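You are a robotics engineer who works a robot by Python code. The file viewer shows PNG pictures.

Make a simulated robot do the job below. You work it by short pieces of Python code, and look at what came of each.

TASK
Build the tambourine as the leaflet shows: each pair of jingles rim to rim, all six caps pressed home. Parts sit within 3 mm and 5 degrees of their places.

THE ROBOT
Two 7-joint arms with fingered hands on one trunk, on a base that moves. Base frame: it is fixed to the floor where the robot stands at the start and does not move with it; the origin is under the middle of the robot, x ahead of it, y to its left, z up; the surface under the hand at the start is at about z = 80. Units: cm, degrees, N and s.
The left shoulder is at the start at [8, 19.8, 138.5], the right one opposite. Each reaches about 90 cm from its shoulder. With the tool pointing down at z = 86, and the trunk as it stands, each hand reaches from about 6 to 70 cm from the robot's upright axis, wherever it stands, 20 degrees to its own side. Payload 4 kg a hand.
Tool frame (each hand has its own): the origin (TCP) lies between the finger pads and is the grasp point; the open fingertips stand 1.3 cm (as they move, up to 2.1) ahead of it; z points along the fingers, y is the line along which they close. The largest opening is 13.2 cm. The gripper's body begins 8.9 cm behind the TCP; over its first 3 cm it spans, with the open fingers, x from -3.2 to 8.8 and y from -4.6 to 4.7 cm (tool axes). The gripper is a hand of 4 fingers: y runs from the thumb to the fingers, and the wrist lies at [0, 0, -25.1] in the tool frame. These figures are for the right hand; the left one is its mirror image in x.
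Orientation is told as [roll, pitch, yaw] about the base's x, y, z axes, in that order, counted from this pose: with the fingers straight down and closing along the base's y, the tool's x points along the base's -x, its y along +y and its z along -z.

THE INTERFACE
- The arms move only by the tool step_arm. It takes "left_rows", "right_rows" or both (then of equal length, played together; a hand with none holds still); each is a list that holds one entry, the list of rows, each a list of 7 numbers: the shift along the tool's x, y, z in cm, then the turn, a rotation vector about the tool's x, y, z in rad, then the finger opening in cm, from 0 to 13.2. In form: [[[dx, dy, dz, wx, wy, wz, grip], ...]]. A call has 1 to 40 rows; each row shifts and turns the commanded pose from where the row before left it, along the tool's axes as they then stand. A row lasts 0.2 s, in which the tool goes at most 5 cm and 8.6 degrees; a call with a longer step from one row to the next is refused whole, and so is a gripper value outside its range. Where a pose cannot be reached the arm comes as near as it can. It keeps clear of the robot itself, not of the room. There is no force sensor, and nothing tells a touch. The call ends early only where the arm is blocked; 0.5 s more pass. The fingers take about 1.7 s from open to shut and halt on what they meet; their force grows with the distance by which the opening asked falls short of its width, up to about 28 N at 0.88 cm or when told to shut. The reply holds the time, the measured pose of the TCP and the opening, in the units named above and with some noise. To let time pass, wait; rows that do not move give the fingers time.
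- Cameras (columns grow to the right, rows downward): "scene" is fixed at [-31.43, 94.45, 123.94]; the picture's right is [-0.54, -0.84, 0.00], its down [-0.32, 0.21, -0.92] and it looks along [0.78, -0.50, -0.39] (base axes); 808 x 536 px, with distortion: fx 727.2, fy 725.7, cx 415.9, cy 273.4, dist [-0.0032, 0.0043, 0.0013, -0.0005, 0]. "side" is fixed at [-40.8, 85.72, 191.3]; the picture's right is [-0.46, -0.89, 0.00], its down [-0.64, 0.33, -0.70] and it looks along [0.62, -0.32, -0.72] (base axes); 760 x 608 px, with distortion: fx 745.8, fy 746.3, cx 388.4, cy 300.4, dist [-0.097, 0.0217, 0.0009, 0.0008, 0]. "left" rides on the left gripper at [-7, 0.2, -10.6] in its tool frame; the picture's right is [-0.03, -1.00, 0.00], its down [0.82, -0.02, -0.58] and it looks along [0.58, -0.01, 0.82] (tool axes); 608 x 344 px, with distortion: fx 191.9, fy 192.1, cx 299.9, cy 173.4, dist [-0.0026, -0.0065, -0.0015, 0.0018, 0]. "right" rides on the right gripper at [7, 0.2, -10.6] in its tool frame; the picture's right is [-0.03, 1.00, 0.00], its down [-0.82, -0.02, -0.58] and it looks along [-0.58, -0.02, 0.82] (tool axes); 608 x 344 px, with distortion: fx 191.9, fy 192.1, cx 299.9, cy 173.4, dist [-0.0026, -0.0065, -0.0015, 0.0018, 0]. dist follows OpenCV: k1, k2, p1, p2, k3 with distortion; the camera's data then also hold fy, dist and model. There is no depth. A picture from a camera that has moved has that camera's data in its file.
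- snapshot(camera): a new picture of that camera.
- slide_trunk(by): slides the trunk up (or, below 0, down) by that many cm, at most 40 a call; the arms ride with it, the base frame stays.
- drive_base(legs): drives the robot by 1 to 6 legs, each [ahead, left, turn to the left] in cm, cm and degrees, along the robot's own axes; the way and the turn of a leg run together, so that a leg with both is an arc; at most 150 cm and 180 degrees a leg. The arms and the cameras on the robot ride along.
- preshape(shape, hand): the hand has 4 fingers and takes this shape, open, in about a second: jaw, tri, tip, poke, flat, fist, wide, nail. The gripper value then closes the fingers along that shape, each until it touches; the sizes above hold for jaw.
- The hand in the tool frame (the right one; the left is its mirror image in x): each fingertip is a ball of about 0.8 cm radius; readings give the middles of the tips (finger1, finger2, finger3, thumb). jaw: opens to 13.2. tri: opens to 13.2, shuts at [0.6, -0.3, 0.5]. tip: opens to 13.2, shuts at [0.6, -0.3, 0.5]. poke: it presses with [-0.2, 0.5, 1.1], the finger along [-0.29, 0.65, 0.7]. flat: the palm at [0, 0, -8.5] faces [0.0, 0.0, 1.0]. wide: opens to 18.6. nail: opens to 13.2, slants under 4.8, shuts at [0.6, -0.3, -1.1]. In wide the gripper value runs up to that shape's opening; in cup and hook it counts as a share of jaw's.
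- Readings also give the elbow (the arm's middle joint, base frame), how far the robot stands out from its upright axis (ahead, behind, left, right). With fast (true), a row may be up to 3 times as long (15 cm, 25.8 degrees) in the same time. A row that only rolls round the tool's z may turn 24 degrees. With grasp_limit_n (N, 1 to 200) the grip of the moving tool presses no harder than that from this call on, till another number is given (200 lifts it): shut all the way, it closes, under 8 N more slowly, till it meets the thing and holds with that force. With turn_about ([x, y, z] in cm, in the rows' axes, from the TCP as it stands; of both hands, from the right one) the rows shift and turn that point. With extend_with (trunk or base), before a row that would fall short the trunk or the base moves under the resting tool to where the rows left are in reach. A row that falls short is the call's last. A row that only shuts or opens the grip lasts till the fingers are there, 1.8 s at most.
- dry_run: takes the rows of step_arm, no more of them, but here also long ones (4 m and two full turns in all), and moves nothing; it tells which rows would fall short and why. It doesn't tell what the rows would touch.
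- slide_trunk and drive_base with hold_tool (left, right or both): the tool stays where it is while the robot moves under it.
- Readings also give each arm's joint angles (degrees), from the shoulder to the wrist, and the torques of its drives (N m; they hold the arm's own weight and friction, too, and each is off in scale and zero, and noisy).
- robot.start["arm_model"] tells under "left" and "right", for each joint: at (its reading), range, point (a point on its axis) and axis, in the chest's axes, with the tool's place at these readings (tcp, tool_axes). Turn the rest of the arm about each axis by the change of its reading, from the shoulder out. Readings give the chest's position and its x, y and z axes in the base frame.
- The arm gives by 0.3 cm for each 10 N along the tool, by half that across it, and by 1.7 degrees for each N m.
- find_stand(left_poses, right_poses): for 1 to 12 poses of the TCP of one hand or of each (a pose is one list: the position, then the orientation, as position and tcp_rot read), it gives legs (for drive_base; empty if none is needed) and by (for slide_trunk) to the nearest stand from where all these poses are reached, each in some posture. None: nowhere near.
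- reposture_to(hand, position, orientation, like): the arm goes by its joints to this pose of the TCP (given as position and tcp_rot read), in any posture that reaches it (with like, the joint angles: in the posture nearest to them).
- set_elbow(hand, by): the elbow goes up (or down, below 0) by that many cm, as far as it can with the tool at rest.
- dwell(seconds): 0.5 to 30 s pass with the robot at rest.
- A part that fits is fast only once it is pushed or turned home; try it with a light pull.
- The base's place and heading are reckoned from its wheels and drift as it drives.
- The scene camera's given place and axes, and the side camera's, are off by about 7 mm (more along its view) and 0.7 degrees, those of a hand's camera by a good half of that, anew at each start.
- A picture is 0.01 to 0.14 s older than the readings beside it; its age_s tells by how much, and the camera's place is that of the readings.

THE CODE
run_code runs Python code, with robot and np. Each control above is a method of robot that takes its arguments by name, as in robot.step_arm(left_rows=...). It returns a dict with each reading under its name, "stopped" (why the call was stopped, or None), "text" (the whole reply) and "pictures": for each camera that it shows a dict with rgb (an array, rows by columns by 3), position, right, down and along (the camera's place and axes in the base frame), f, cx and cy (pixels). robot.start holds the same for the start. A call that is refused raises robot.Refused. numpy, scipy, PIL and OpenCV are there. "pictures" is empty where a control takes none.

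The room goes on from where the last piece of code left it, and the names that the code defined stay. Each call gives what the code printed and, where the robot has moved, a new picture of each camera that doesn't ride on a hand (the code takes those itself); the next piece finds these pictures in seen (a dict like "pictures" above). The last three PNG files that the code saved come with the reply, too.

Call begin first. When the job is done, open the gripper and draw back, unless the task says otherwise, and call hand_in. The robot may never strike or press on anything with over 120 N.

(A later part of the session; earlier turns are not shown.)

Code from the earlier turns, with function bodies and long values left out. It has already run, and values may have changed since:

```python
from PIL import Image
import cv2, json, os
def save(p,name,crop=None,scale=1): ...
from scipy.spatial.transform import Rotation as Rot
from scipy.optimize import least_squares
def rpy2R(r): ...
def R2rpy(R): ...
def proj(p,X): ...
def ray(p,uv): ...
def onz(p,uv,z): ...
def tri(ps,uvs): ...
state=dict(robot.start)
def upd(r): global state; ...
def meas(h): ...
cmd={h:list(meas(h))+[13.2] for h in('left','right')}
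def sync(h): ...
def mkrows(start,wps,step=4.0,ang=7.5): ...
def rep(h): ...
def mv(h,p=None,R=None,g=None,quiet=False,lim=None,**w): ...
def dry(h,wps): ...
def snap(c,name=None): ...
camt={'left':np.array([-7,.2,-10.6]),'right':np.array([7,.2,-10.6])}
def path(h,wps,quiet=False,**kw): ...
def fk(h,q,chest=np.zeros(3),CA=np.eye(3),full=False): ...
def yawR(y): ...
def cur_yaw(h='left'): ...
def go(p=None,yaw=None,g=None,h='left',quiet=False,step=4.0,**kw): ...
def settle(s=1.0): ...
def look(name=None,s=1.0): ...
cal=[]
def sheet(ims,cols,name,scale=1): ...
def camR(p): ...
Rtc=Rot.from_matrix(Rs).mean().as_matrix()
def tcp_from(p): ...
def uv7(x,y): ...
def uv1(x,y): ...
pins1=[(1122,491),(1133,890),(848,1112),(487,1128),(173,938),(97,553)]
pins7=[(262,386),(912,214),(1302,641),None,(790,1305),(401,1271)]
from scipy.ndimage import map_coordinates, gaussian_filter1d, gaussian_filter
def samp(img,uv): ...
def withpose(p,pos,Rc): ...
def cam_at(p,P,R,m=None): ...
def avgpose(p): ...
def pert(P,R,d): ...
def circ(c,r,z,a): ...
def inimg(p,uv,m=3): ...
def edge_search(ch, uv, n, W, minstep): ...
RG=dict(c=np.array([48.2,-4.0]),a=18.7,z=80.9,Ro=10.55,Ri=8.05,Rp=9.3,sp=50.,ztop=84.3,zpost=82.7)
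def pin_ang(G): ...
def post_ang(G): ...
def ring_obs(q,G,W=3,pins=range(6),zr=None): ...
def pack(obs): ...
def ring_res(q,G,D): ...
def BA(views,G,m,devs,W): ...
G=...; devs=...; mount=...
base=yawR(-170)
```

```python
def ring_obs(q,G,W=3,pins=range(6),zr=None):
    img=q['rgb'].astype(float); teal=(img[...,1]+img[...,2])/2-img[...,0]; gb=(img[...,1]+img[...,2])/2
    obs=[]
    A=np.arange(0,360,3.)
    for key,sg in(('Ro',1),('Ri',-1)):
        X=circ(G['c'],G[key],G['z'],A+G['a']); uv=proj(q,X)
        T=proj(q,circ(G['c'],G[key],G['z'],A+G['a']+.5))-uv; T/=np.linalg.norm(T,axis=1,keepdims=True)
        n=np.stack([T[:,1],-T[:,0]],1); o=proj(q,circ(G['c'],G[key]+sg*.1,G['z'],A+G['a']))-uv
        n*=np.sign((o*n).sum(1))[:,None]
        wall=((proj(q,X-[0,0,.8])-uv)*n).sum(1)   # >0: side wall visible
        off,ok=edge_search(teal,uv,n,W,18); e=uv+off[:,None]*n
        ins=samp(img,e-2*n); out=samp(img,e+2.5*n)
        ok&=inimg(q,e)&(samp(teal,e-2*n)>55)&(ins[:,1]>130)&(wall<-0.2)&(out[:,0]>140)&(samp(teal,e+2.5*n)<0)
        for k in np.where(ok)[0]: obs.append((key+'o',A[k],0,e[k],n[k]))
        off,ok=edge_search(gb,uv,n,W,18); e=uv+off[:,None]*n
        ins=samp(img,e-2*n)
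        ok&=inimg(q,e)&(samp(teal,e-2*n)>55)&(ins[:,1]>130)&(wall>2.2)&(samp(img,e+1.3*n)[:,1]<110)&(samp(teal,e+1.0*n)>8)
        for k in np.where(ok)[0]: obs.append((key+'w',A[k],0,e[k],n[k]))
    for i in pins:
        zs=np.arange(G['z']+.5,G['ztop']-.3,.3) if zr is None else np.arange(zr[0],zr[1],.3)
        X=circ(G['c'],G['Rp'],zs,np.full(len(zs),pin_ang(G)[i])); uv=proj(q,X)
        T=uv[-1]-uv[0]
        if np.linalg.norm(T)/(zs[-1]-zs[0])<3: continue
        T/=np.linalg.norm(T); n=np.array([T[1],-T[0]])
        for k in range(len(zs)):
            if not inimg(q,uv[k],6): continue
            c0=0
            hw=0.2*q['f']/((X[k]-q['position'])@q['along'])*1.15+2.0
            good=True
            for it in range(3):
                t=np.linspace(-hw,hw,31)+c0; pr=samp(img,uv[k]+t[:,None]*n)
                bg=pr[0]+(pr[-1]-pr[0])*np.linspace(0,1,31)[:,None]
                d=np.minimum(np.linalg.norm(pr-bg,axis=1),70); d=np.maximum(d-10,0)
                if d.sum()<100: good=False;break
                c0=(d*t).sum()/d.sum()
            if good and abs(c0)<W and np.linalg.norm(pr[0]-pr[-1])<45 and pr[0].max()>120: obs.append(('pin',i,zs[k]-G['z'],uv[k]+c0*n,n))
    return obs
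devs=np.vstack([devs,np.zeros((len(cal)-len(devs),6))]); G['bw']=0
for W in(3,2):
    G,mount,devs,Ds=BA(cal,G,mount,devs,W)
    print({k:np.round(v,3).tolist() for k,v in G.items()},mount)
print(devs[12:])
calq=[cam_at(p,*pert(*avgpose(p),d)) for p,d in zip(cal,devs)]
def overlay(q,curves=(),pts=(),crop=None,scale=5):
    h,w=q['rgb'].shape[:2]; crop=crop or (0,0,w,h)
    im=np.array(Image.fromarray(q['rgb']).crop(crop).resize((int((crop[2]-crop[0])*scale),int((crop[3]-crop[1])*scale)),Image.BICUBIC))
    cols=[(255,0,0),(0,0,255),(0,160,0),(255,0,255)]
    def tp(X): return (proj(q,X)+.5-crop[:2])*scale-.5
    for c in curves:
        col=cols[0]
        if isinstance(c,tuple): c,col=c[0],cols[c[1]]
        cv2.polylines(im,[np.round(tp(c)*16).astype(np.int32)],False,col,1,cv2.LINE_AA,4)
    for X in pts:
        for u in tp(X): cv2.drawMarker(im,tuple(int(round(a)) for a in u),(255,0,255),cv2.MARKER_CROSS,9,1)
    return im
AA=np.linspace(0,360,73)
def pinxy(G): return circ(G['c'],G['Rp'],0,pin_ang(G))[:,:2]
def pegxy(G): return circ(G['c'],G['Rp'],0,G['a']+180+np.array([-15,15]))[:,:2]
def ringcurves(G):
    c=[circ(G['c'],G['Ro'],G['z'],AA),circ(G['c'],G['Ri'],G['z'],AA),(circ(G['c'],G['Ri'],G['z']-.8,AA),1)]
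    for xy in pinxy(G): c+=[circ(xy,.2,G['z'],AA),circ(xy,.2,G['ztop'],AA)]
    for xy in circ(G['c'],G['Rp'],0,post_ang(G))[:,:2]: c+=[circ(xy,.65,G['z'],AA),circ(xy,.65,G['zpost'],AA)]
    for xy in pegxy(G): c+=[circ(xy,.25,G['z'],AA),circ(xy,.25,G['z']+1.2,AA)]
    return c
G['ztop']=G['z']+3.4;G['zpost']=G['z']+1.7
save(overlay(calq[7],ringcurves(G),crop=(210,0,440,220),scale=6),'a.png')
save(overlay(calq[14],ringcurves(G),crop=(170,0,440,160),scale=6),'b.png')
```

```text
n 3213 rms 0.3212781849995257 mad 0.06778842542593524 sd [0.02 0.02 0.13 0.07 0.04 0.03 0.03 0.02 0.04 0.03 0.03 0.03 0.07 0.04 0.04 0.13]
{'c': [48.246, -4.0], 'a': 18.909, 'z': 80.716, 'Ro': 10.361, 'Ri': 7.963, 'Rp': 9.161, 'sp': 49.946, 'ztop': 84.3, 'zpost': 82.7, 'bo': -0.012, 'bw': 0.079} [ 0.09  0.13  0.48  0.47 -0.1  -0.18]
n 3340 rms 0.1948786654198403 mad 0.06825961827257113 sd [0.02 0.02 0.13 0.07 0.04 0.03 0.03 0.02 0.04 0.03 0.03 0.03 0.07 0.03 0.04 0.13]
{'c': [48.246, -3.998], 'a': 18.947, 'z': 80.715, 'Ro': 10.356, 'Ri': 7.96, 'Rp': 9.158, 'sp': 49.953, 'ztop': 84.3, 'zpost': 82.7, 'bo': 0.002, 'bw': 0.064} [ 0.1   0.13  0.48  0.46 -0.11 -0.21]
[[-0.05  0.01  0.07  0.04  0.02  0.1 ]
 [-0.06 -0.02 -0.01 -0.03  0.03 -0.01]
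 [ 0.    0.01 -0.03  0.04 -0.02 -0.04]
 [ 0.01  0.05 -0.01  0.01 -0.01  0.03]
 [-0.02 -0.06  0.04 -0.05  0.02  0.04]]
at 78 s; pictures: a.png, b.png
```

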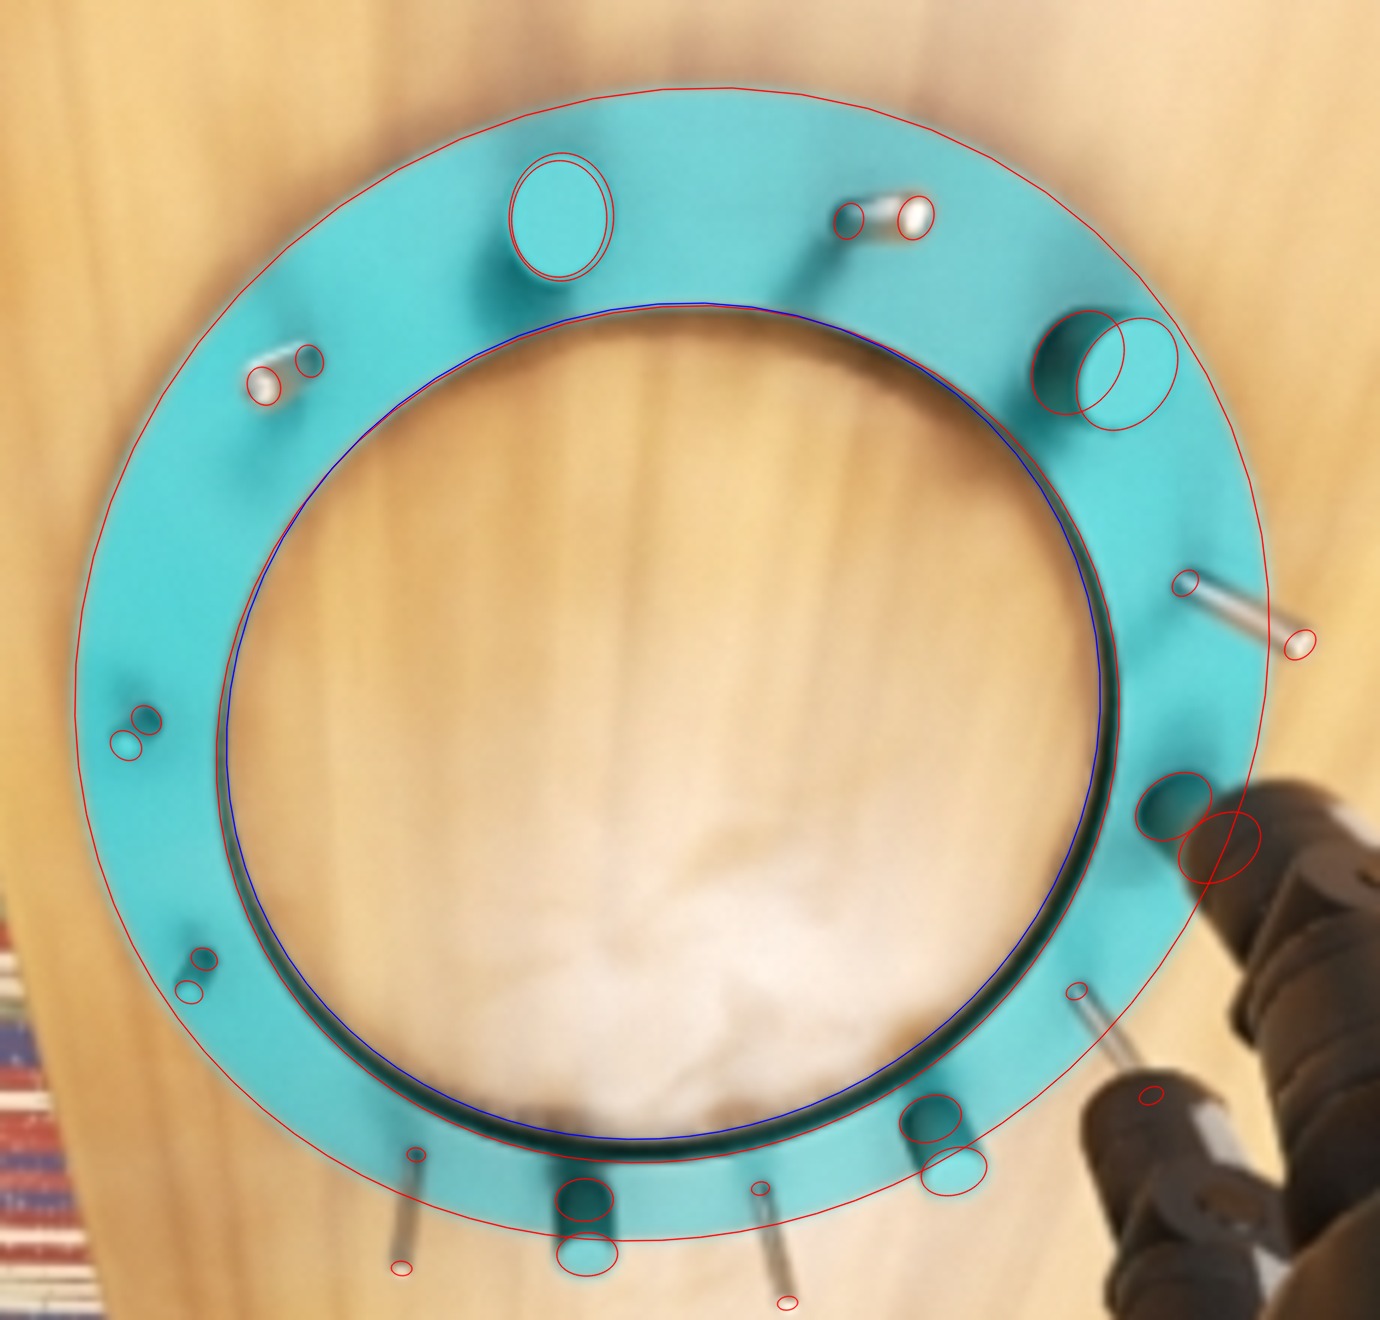

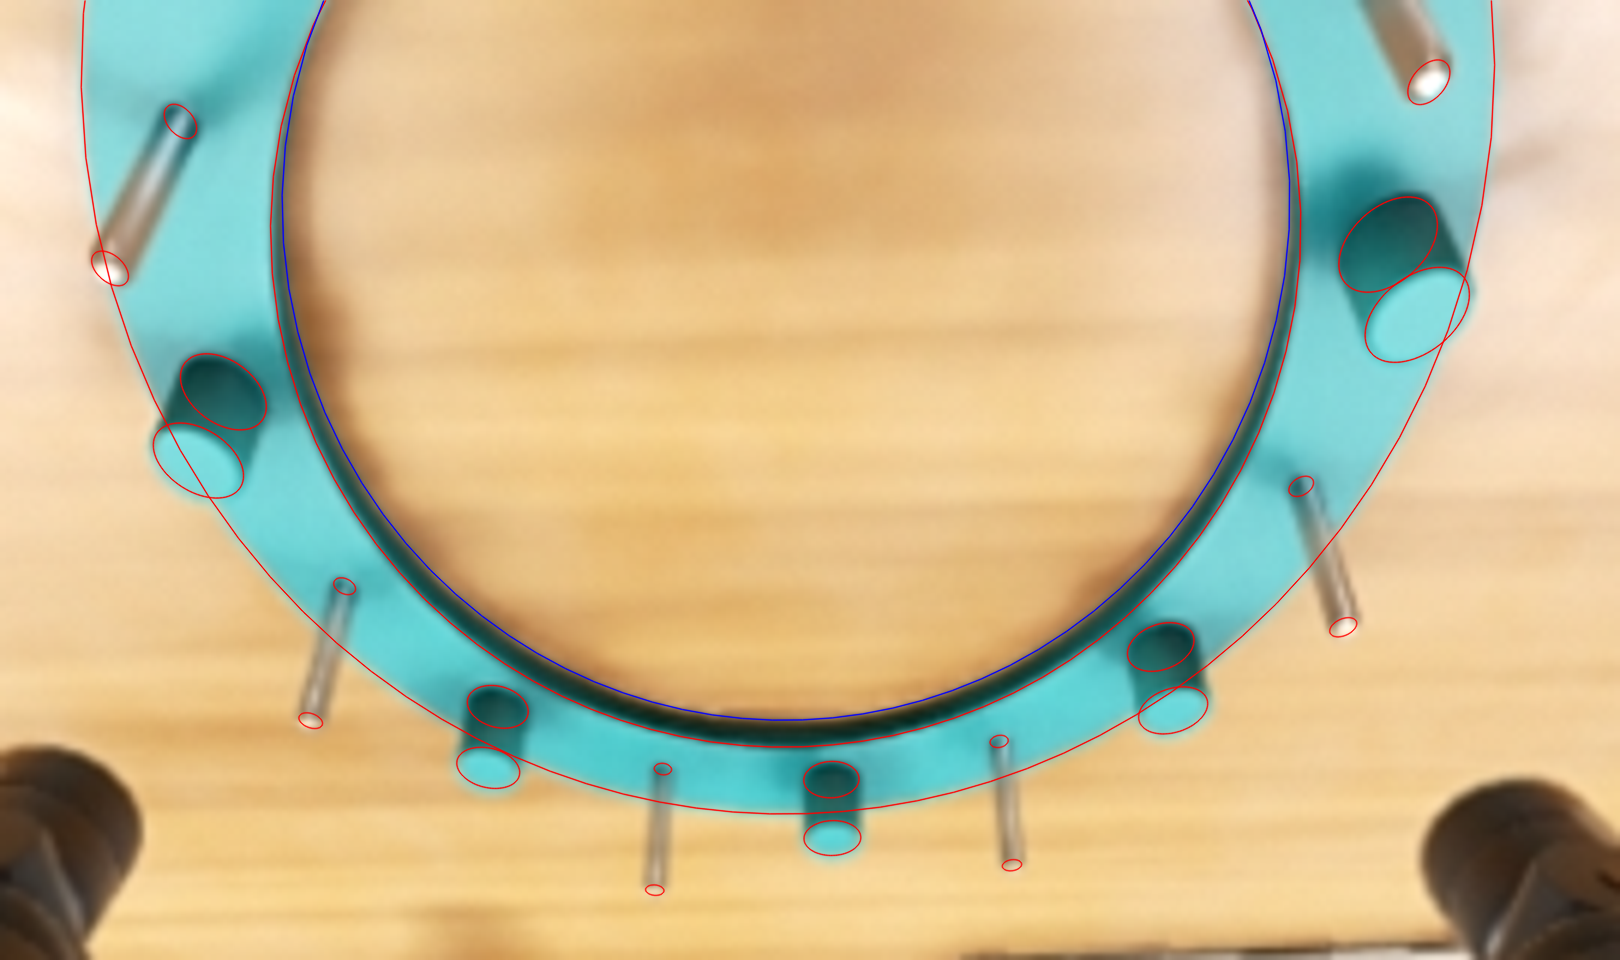

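```python
G['sp']=50.
def shoulder():
    return (np.array(state['chest position'])+np.array(state['chest axes']).T@np.array([7.91,19.64,0]))[:2]
def azim(p): d=np.array(p[:2])-shoulder(); return np.degrees(np.arctan2(d[1],d[0]))
def cmd_yaw():
    y0=R2rpy(cmd['left'][1])[2]; return y0+360*np.round((cur_yaw()-y0)/360)
def travel_wps(p,yaw,zs=96,step=4.0):
    p=np.array(p,float); p0=cmd['left'][0]; y0=cmd_yaw(); S=shoulder()
    a0,a1=azim(p0),azim(p); r0=np.linalg.norm(p0[:2]-S); r1=np.linalg.norm(p[:2]-S)
    w=[]
    if p0[2]<zs-0.5: w.append(dict(p=[p0[0],p0[1],zs]))
    n=max(1,int(np.ceil(abs(a1-a0)/12)),int(np.ceil(abs(yaw-y0)/60)))
    for i in range(1,n+1):
        s=i/n; a=a0+(a1-a0)*s; r=r0+(r1-r0)*s
        if i<n:
            r=min(r,np.interp(a,[-50,-35,-20,20,32,45],[60,42,34,34,42,66])); r=max(r,32.5)
        w.append(dict(p=[S[0]+r*np.cos(np.radians(a)),S[1]+r*np.sin(np.radians(a)),max(zs,p[2]) ],R=yawR(y0+(yaw-y0)*s),step=step))
    if p[2]<zs: w.append(dict(p=p,step=3))
    return w
def dryall(w,h='left'):
    rows,end=mkrows(cmd[h],[{k:v for k,v in a.items() if k not in('step','n')} for a in w],step=30,ang=60)
    return robot.dry_run(**{h+'_rows':[rows]})['text']
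def safe(w,quiet=True,**kw):
    t=dryall(w)
    if not t.startswith('every'): raise RuntimeError(t)
    return path('left',w,quiet=quiet,**kw)
def travel(p,yaw,zs=96,step=4.0,**kw): return safe(travel_wps(p,yaw,zs,step),**kw)
def view(s=1.0):
    p=look(s=s); p['base']=avgpose(p); q=cam_at(p,*p['base']); return q
print(shoulder())
tv=[]
travel([44,60,96],-166); tv.append(view()); rep('left')
for pp,y in [([46,58,91],-166),([45,73,91],-166),([50,70,92],-76),([38,58,91],-76),([33,66,92],-120),([36,62,92],-230)]:
    travel(pp,y,zs=91); tv.append(view()); rep('left')
sheet(tv,3,'a.png')
```

```text
[15.82 30.15]
left t 84.3 p [44.1  59.72 95.67] rpy [-0.1, -0.1, -166.3] err [ 0.1  -0.28 -0.33] rot [ 0.07  0.12 -0.3 ] grip 13.19 q [77.2, -14.3, 61.7, 61.0, 53.3, -139.2, -69.1]
left t 86.2 p [46.22 57.77 90.65] rpy [0.0, -0.2, -166.3] err [ 0.22 -0.23 -0.35] rot [-0.05  0.19 -0.3 ] grip 13.19 q [73.2, -11.9, 52.8, 61.2, 45.8, -128.2, -72.6]
left t 88.5 p [44.89 72.74 90.65] rpy [0.1, -0.2, -166.2] err [-0.11 -0.26 -0.35] rot [-0.15  0.17 -0.2 ] grip 13.19 q [86.6, 17.3, 35.7, 42.8, 39.8, -118.1, -92.0]
left t 92.2 p [49.99 69.8  91.51] rpy [-0.5, 0.1, -76.0] err [-0.01 -0.2  -0.49] rot [-0.02  0.51  0.  ] grip 13.19 q [80.0, 17.1, 45.7, 30.0, 37.3, -113.8, 2.4]
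left t 94.8 p [37.93 57.54 90.83] rpy [-0.4, 0.1, -76.0] err [-0.07 -0.46 -0.17] rot [0.   0.41 0.  ] grip 13.19 q [81.7, -32.5, 72.0, 60.2, 43.1, -124.2, 6.6]
left t 97.6 p [32.94 65.54 91.69] rpy [0.0, -0.2, -120.0] err [-0.06 -0.46 -0.31] rot [-0.17  0.1   0.  ] grip 13.19 q [95.3, -19.1, 62.6, 59.0, 46.4, -128.9, -48.0]
left t 102.3 p [35.99 61.7  91.69] rpy [0.1, -0.3, 130.0] err [-0.01 -0.3  -0.31] rot [0.17 0.27 0.  ] grip 13.19 q [88.2, -17.9, 50.9, 74.4, 51.9, -137.4, -145.2]
at 102 s; pictures: scene, side, a.png
```

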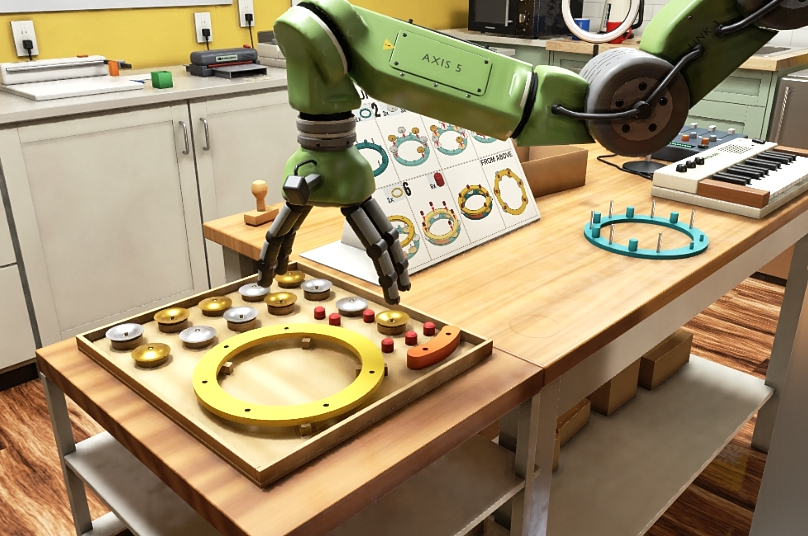

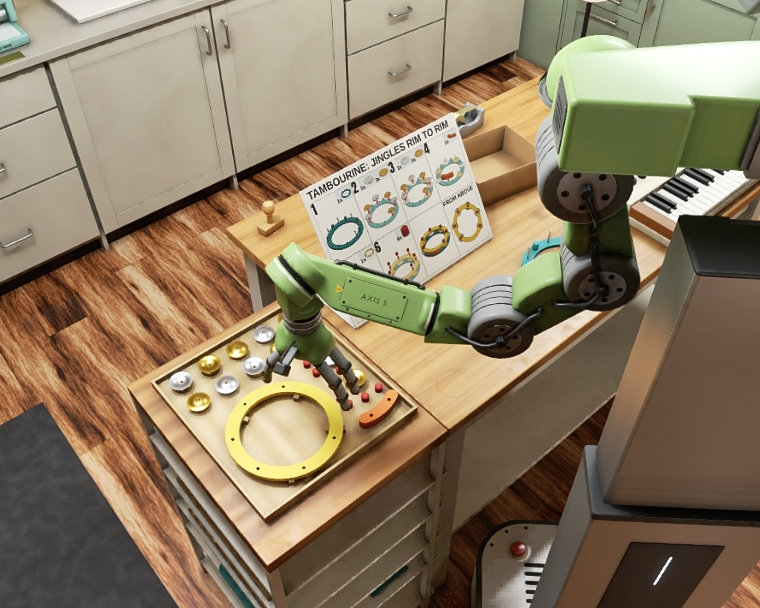

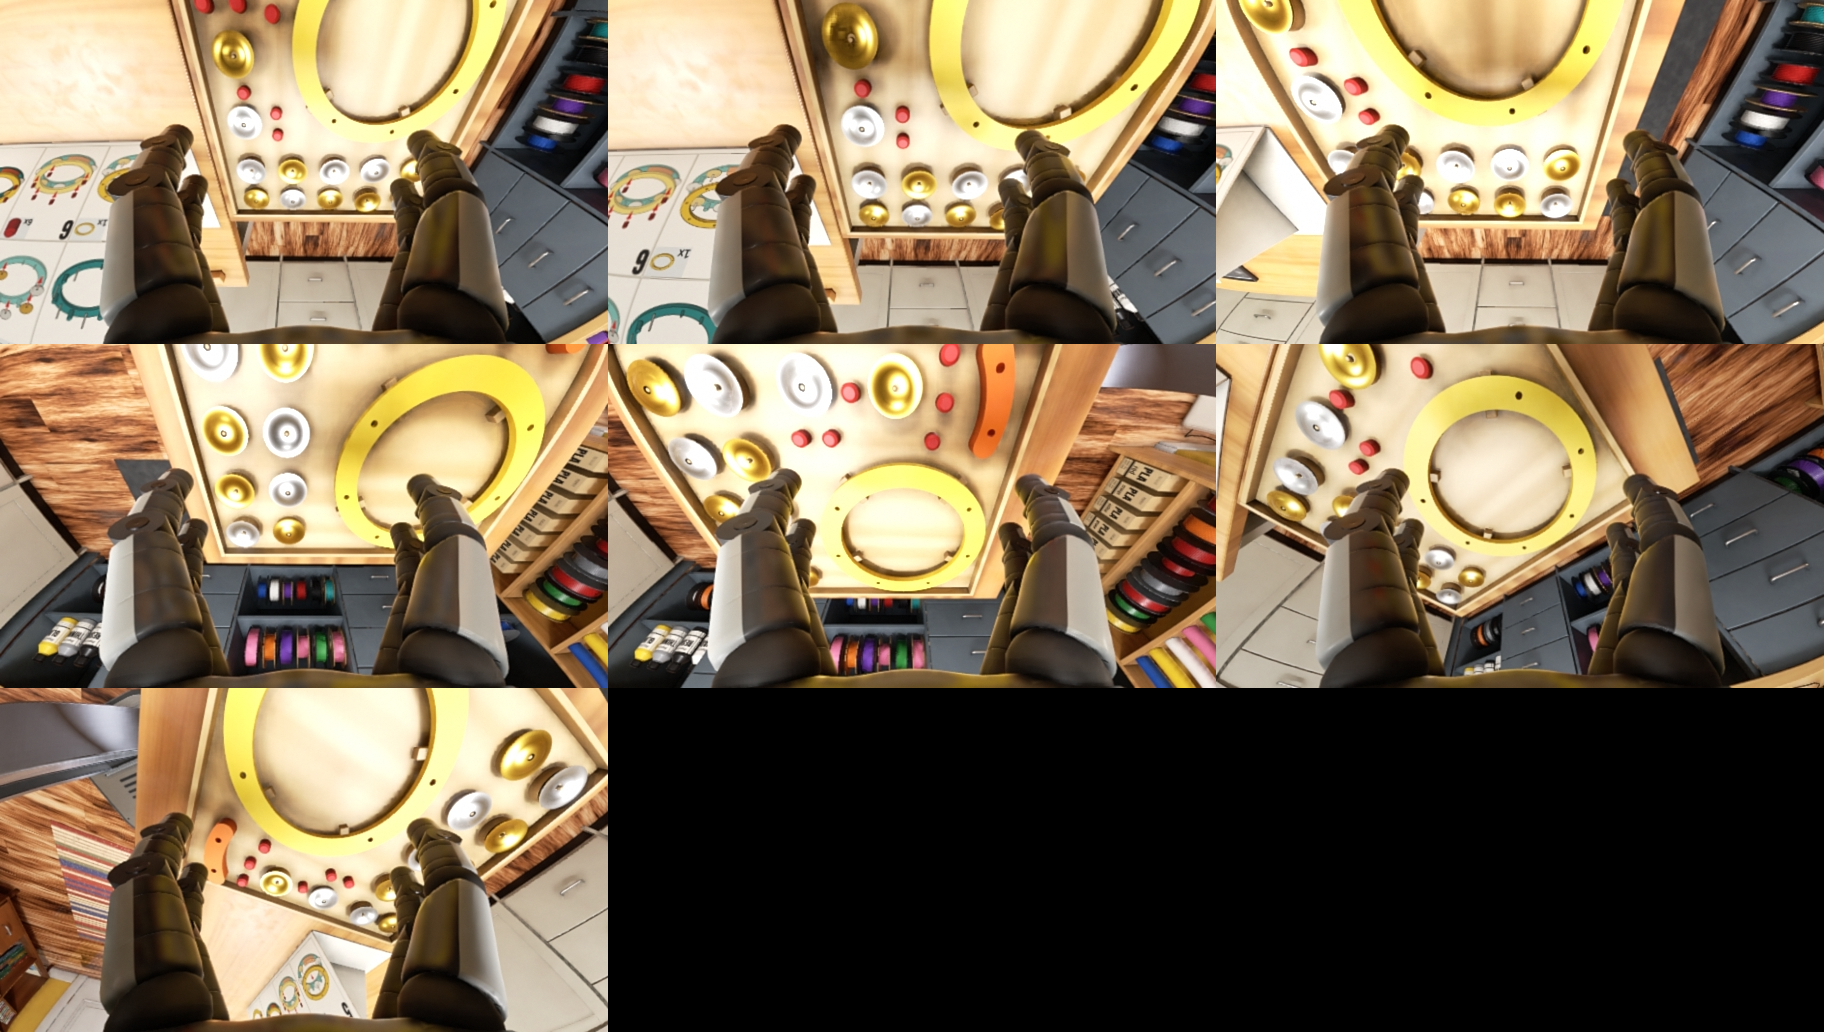

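```python
save(tv[4],'a.png',crop=(10,0,430,260),scale=4)
save(tv[2],'b.png',crop=(20,0,420,240),scale=4)
save(tv[3],'c.png',crop=(160,0,560,230),scale=4)
```

```text
at 102 s; pictures: a.png, b.png, c.png
```

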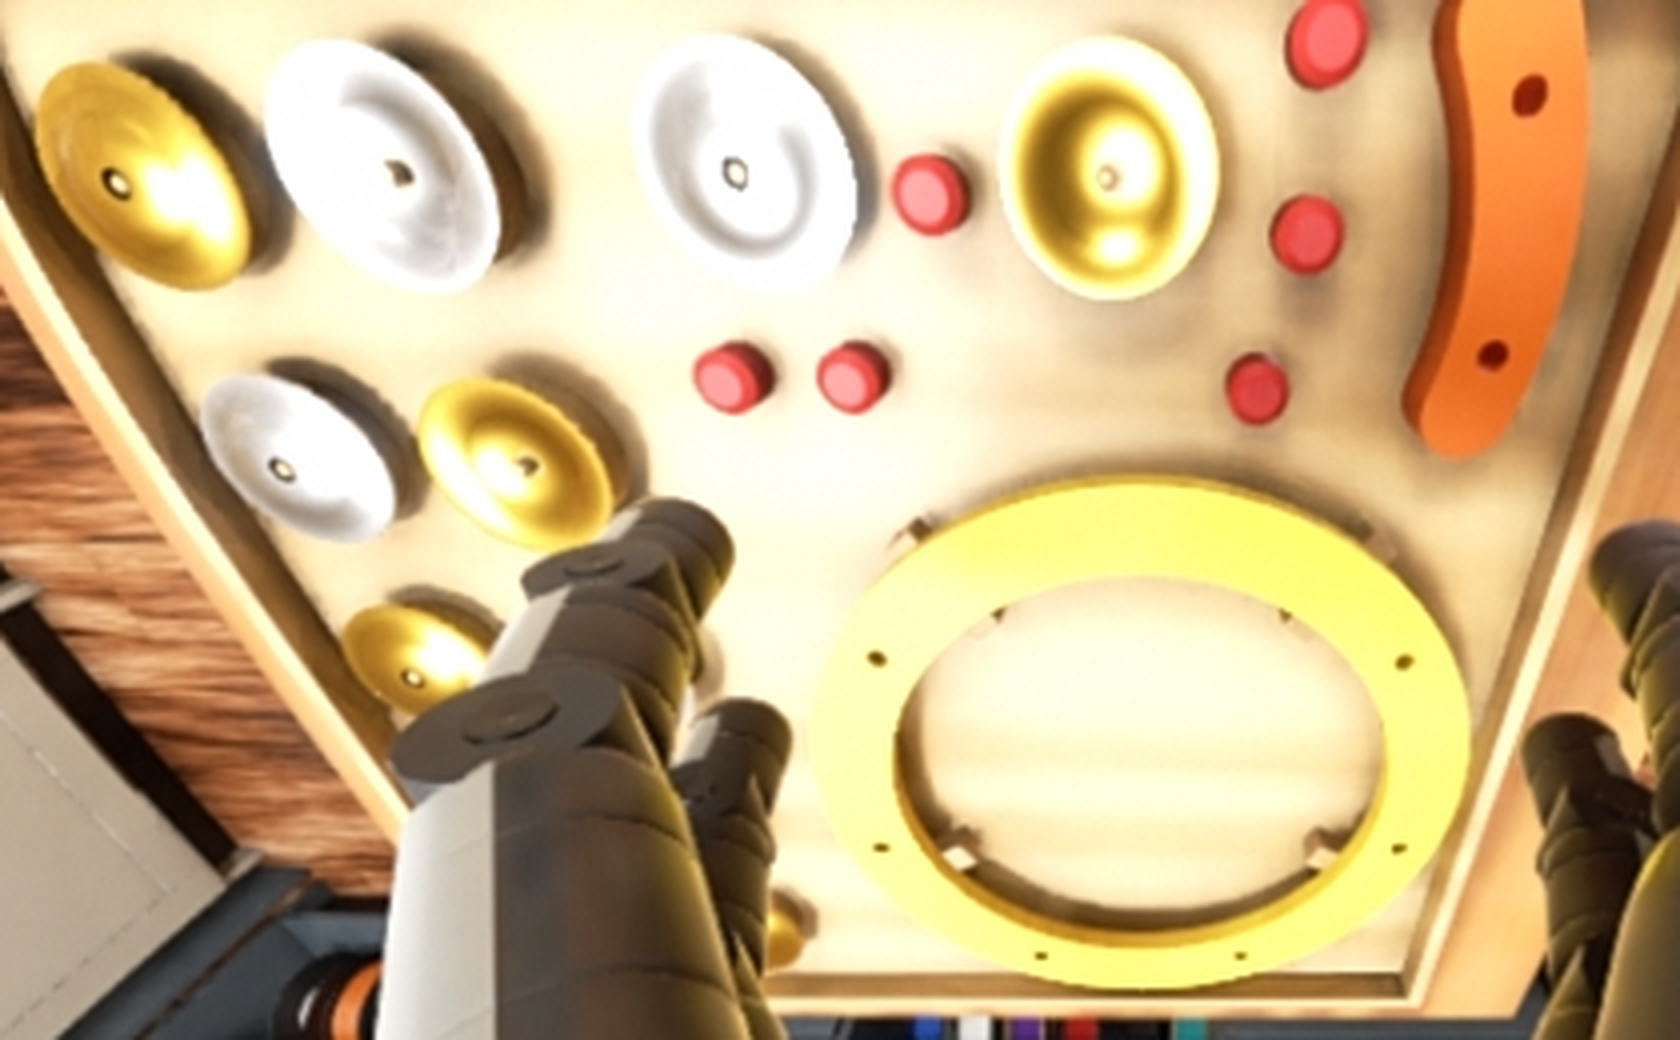

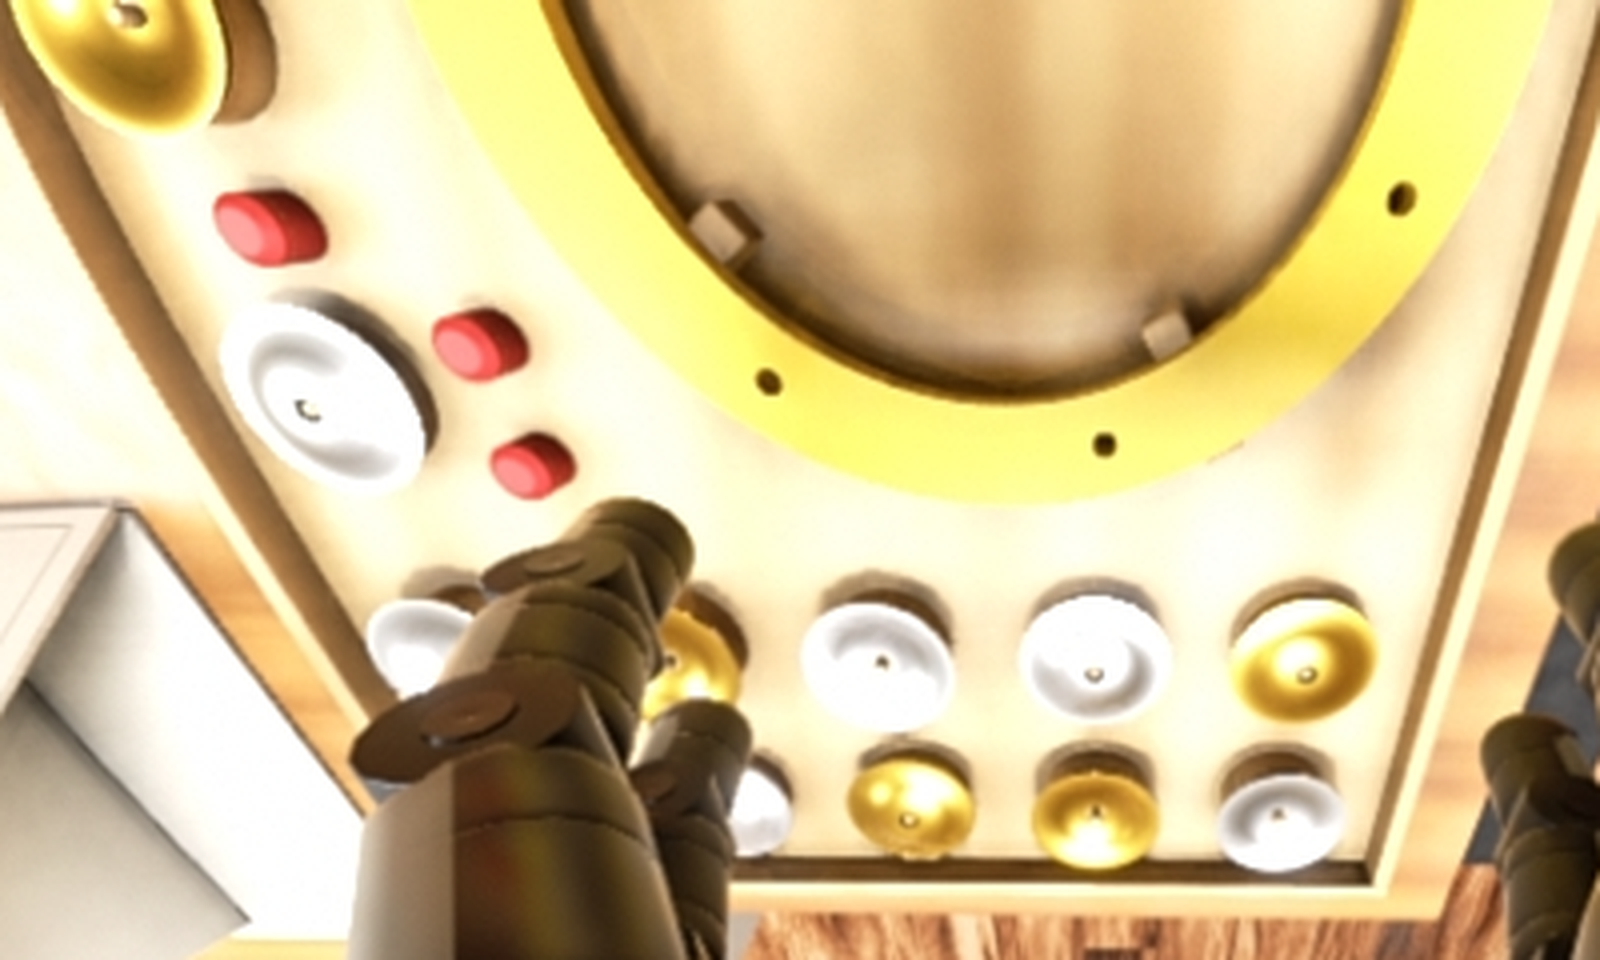

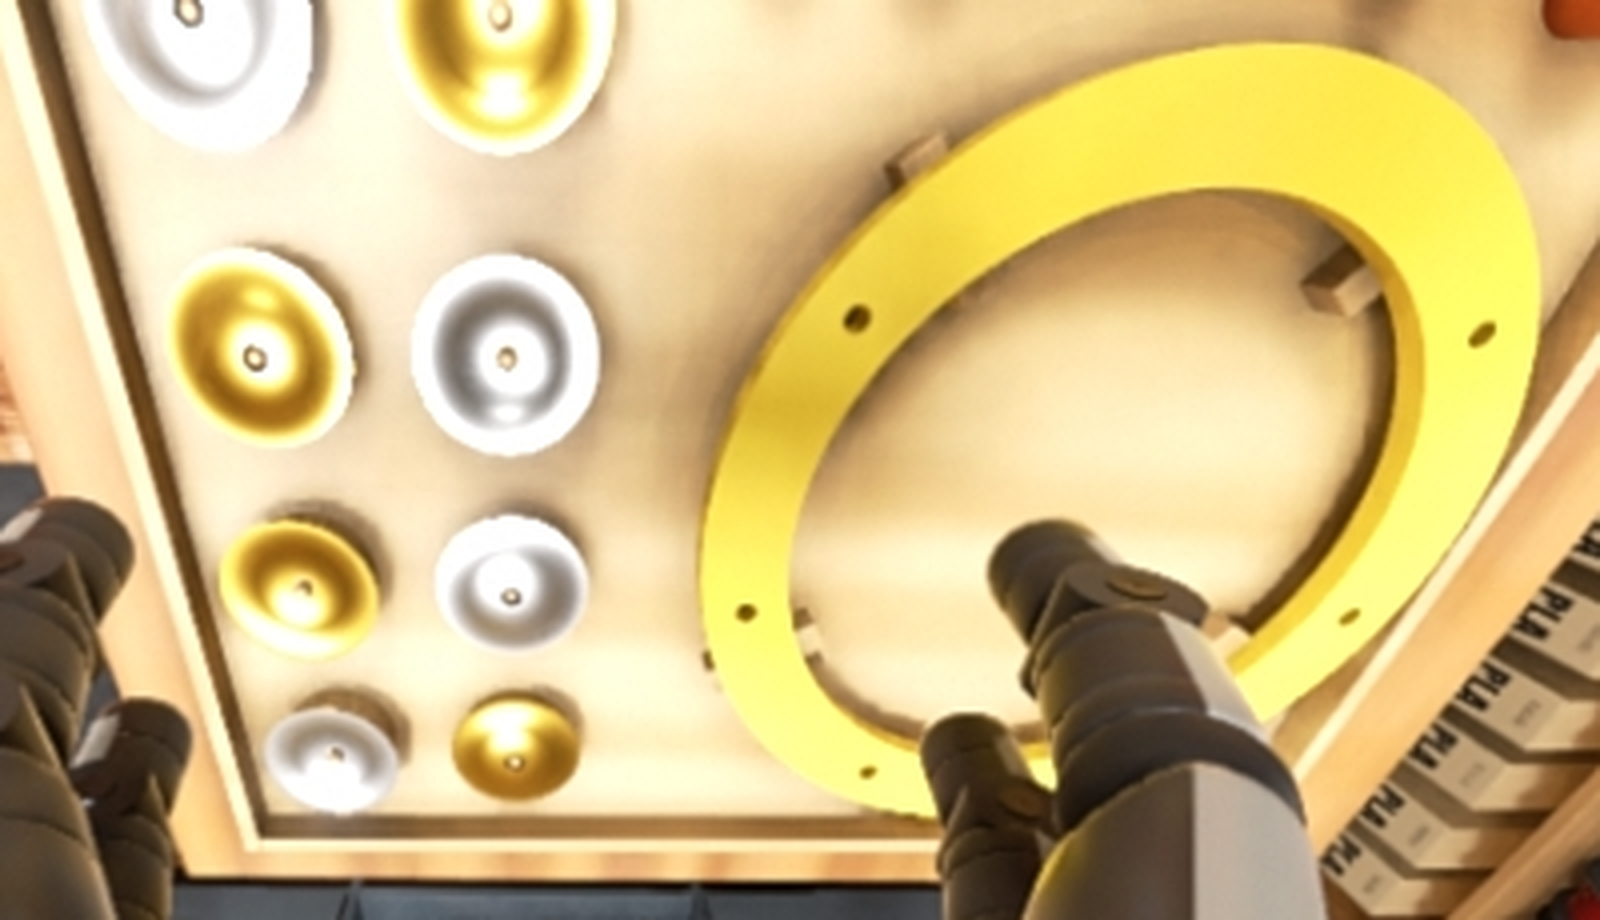

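```python
def A_(x,y): return (tv[4],np.array([10+x/4-.5,y/4-.5]))
def B_(x,y): return (tv[2],np.array([20+x/4-.5,y/4-.5]))
def C_(x,y): return (tv[3],np.array([160+x/4-.5,y/4-.5]))
def S_(k,x,y): return (tv[k],np.array([x-608*(k%3),y-344*(k//3)],float))
def T(*o): return tri([a for a,b in o],[b for a,b in o])
JJ={'gb1':[A_(1108,177),B_(130,14),S_(0,233,53)],
'sd1':[A_(736,173),B_(309,410),S_(1,863,129)],
'sb1':[A_(398,174),S_(1,870,182)],
'gb2':[A_(527,466),C_(501,14),B_(668,661)],
'sb2':[B_(882,662),C_(508,358)],
'sd2':[B_(1094,673),C_(511,596)],
'gd1':[B_(1307,674),C_(515,762)],
'gd2':[A_(117,183),S_(1,873,217)],
'sd3':[A_(282,469),C_(190,9)],
'gd3':[A_(413,677),B_(909,820),C_(256,358)],
'gb3':[B_(1096,811),C_(303,589)],
'sb3':[B_(1278,814),C_(336,752)]}
J={}
for k,o in JJ.items():
    X,e=T(*o); J[k]=X; print(k,X,np.round(e,1),'dist',np.linalg.norm(X[:2]-shoulder()).round(1),'az',azim(X).round(0))
CC=[[A_(925,196),B_(243,231)],[A_(722,380),B_(518,472)],[A_(846,380),B_(460,348)],[A_(1330,40),S_(6,243,883)],[A_(1309,237),S_(6,249,864)],[A_(1258,391),S_(6,264,848)]]
caps=[]
for o in CC:
    X,e=T(*o); caps.append(X); print('cap',X,np.round(e,1))
for o in [[A_(877,658),B_(768,381),C_(856,318)],[A_(881,847),B_(1104,444),C_(746,612)],[A_(1041,956),B_(1401,198),C_(868,772)],[A_(1404,661),C_(1481,333)],[A_(1399,848),C_(1350,616)],[A_(1529,94),S_(6,213,871)],[A_(1493,355),S_(6,217,841)]]:
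    print('hole',*T(*o))
print('tray corner',*T(B_(1385,895),C_(248,850)),*T(B_(1364,860),C_(268,816)))
def fitcirc(obs,x0):
    def f(x):
        r=[]
        for q,uv in obs:
            X=onz(q,uv,x[2])[0]; r.append(np.linalg.norm(X[:2]-x[:2])-x[3])
        return r
    s=least_squares(f,x0); return s.x,np.std(s.fun)
print('sb2',fitcirc([C_(411,355),C_(600,355),C_(505,254),C_(508,456),B_(803,655),B_(954,675),B_(870,603),B_(885,732)],[*J['sb2'],2.2]))
print('sd2',fitcirc([C_(435,585),C_(587,585),C_(510,515),C_(512,650),B_(1019,660),B_(1172,660),B_(1096,595),B_(1094,720)],[*J['sd2'],2.2]))
print('gd3',fitcirc([C_(167,335),C_(354,365),C_(250,247),C_(275,447),B_(848,800),B_(975,810),B_(908,757),B_(914,854)],[*J['gd3'],2.2]))
print('gb1',fitcirc([A_(1000,170),A_(1219,170),A_(1112,36),A_(1110,299),B_(226,60),B_(160,136),B_(40,70)],[*J['gb1'],2.2]))
```

```text
gb1 [40.7  51.56 81.65] [1.1 2.2 1.7] dist 32.7 az 41.0
sd1 [48.02 53.59 82.1 ] [1.  0.5 0.6] dist 39.7 az 36.0
sb1 [54.82 55.38 81.88] [0.1 0. ] dist 46.4 az 33.0
gb2 [53.47 61.36 81.72] [1.  0.7 0.3] dist 48.8 az 40.0
sb2 [51.91 67.42 81.69] [0.1 0.2] dist 51.8 az 46.0
sd2 [50.37 73.47 82.1 ] [0. 0.] dist 55.3 az 51.0
gd1 [48.8  79.5  82.04] [0.1 0.1] dist 59.2 az 56.0
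gd2 [60.1  56.74 82.64] [0. 0.] dist 51.6 az 31.0
sd3 [59.25 62.89 82.01] [0.4 0.5] dist 54.3 az 37.0
gd3 [57.67 68.93 82.06] [0.7 0.4 0.1] dist 57.0 az 43.0
gb3 [56.17 75.04 81.6 ] [0.4 0.4] dist 60.3 az 48.0
sb3 [54.65 81.05 81.56] [0.2 0.2] dist 63.9 az 53.0
cap [44.34 52.97 81.8 ] [0.8 0.8]
cap [48.58 57.95 81.68] [0.2 0.2]
cap [45.75 57.15 81.75] [0.4 0.4]
cap [37.22 48.42 81.88] [1.5 0.8]
cap [36.22 51.51 81.54] [0.1 0. ]
cap [36.23 54.83 81.61] [0.3 0.2]
hole [44.41 64.34 82.42] [0.6818964948740536, 0.4366461034638158, 0.5090722276220613]
hole [43.78 72.06 82.43] [0.4421962064047206, 0.3240591001357212, 0.3275304625192196]
hole [37.42 76.58 82.44] [0.41370023106186427, 0.6587480212456033, 0.2555284961961429]
hole [29.79 60.53 82.37] [0.27751196280667106, 0.3366779940790643]
hole [26.52 67.59 82.4 ] [0.13125257831989398, 0.15864084754140534]
hole [33.18 48.12 82.35] [0.1853545160111976, 0.1059775454813992]
hole [31.48 52.5  82.41] [0.27197679709407147, 0.20999942476480027]
tray corner [57.23 86.31 81.82] [0.15067185919540757, 0.1502037899550902] [56.9  85.67 80.57] [0.012125791082611179, 0.0121262612147187]
sb2 (array([51.95, 67.44, 82.12,  2.22]), np.float64(0.03377793457886585))
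sd2 (array([50.38, 73.51, 81.43,  2.22]), np.float64(0.03835387532846519))
gd3 (array([57.69, 68.93, 81.56,  2.22]), np.float64(0.04837802738648706))
gb1 (array([40.65, 51.62, 82.16,  2.24]), np.float64(0.04551019896895043))
at 102 s; pictures: none, as the robot has not moved
```

```python
travel([38,62,93],-206,zs=91)
ims=[];hv=[]
for g in(4.4,3.2,1.3):
    mv('left',g=g,quiet=True); settle(1.0)
    print(g,state['left_grip_width'],state['left_fingertips'])
    s=snap('scene'); u=proj(s,meas('left')[0])[0].astype(int)
    ims.append(s['rgb'][u[1]-130:u[1]+30,u[0]-70:u[0]+70]); hv.append(view(.5))
sheet(ims,3,'a.png',scale=4)
def tipsW(q): P,R=q['base']; return P+q['tips']@R.T
def ballc(q,X,r):
    d=X-q['position']; d/=np.linalg.norm(d); a=np.cross(d,[0,0,1]); a/=np.linalg.norm(a); b=np.cross(d,a)
    t=np.radians(AA); return X+r*(np.cos(t)[:,None]*a+np.sin(t)[:,None]*b)
sheet([overlay(q,[ballc(q,X,.8) for X in tipsW(q)],crop=(200,100,400,300),scale=3) for q in hv],3,'b.png')
```

```text
4.4 4.34 [[-1.82, 2.92, 0.53], [1.84, 3.05, 0.54], [1.75, -2.9, 0.5], [-1.78, -2.94, 0.4]]
3.2 3.18 [[-1.84, 2.32, 0.48], [1.8, 2.4, 0.46], [1.78, -2.46, 0.49], [-1.81, -2.41, 0.46]]
1.3 1.24 [[-1.76, 1.34, 0.52], [1.84, 1.34, 0.49], [1.81, -1.38, 0.41], [-1.82, -1.48, 0.51]]
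at 113 s; pictures: scene, side, a.png, b.png
```

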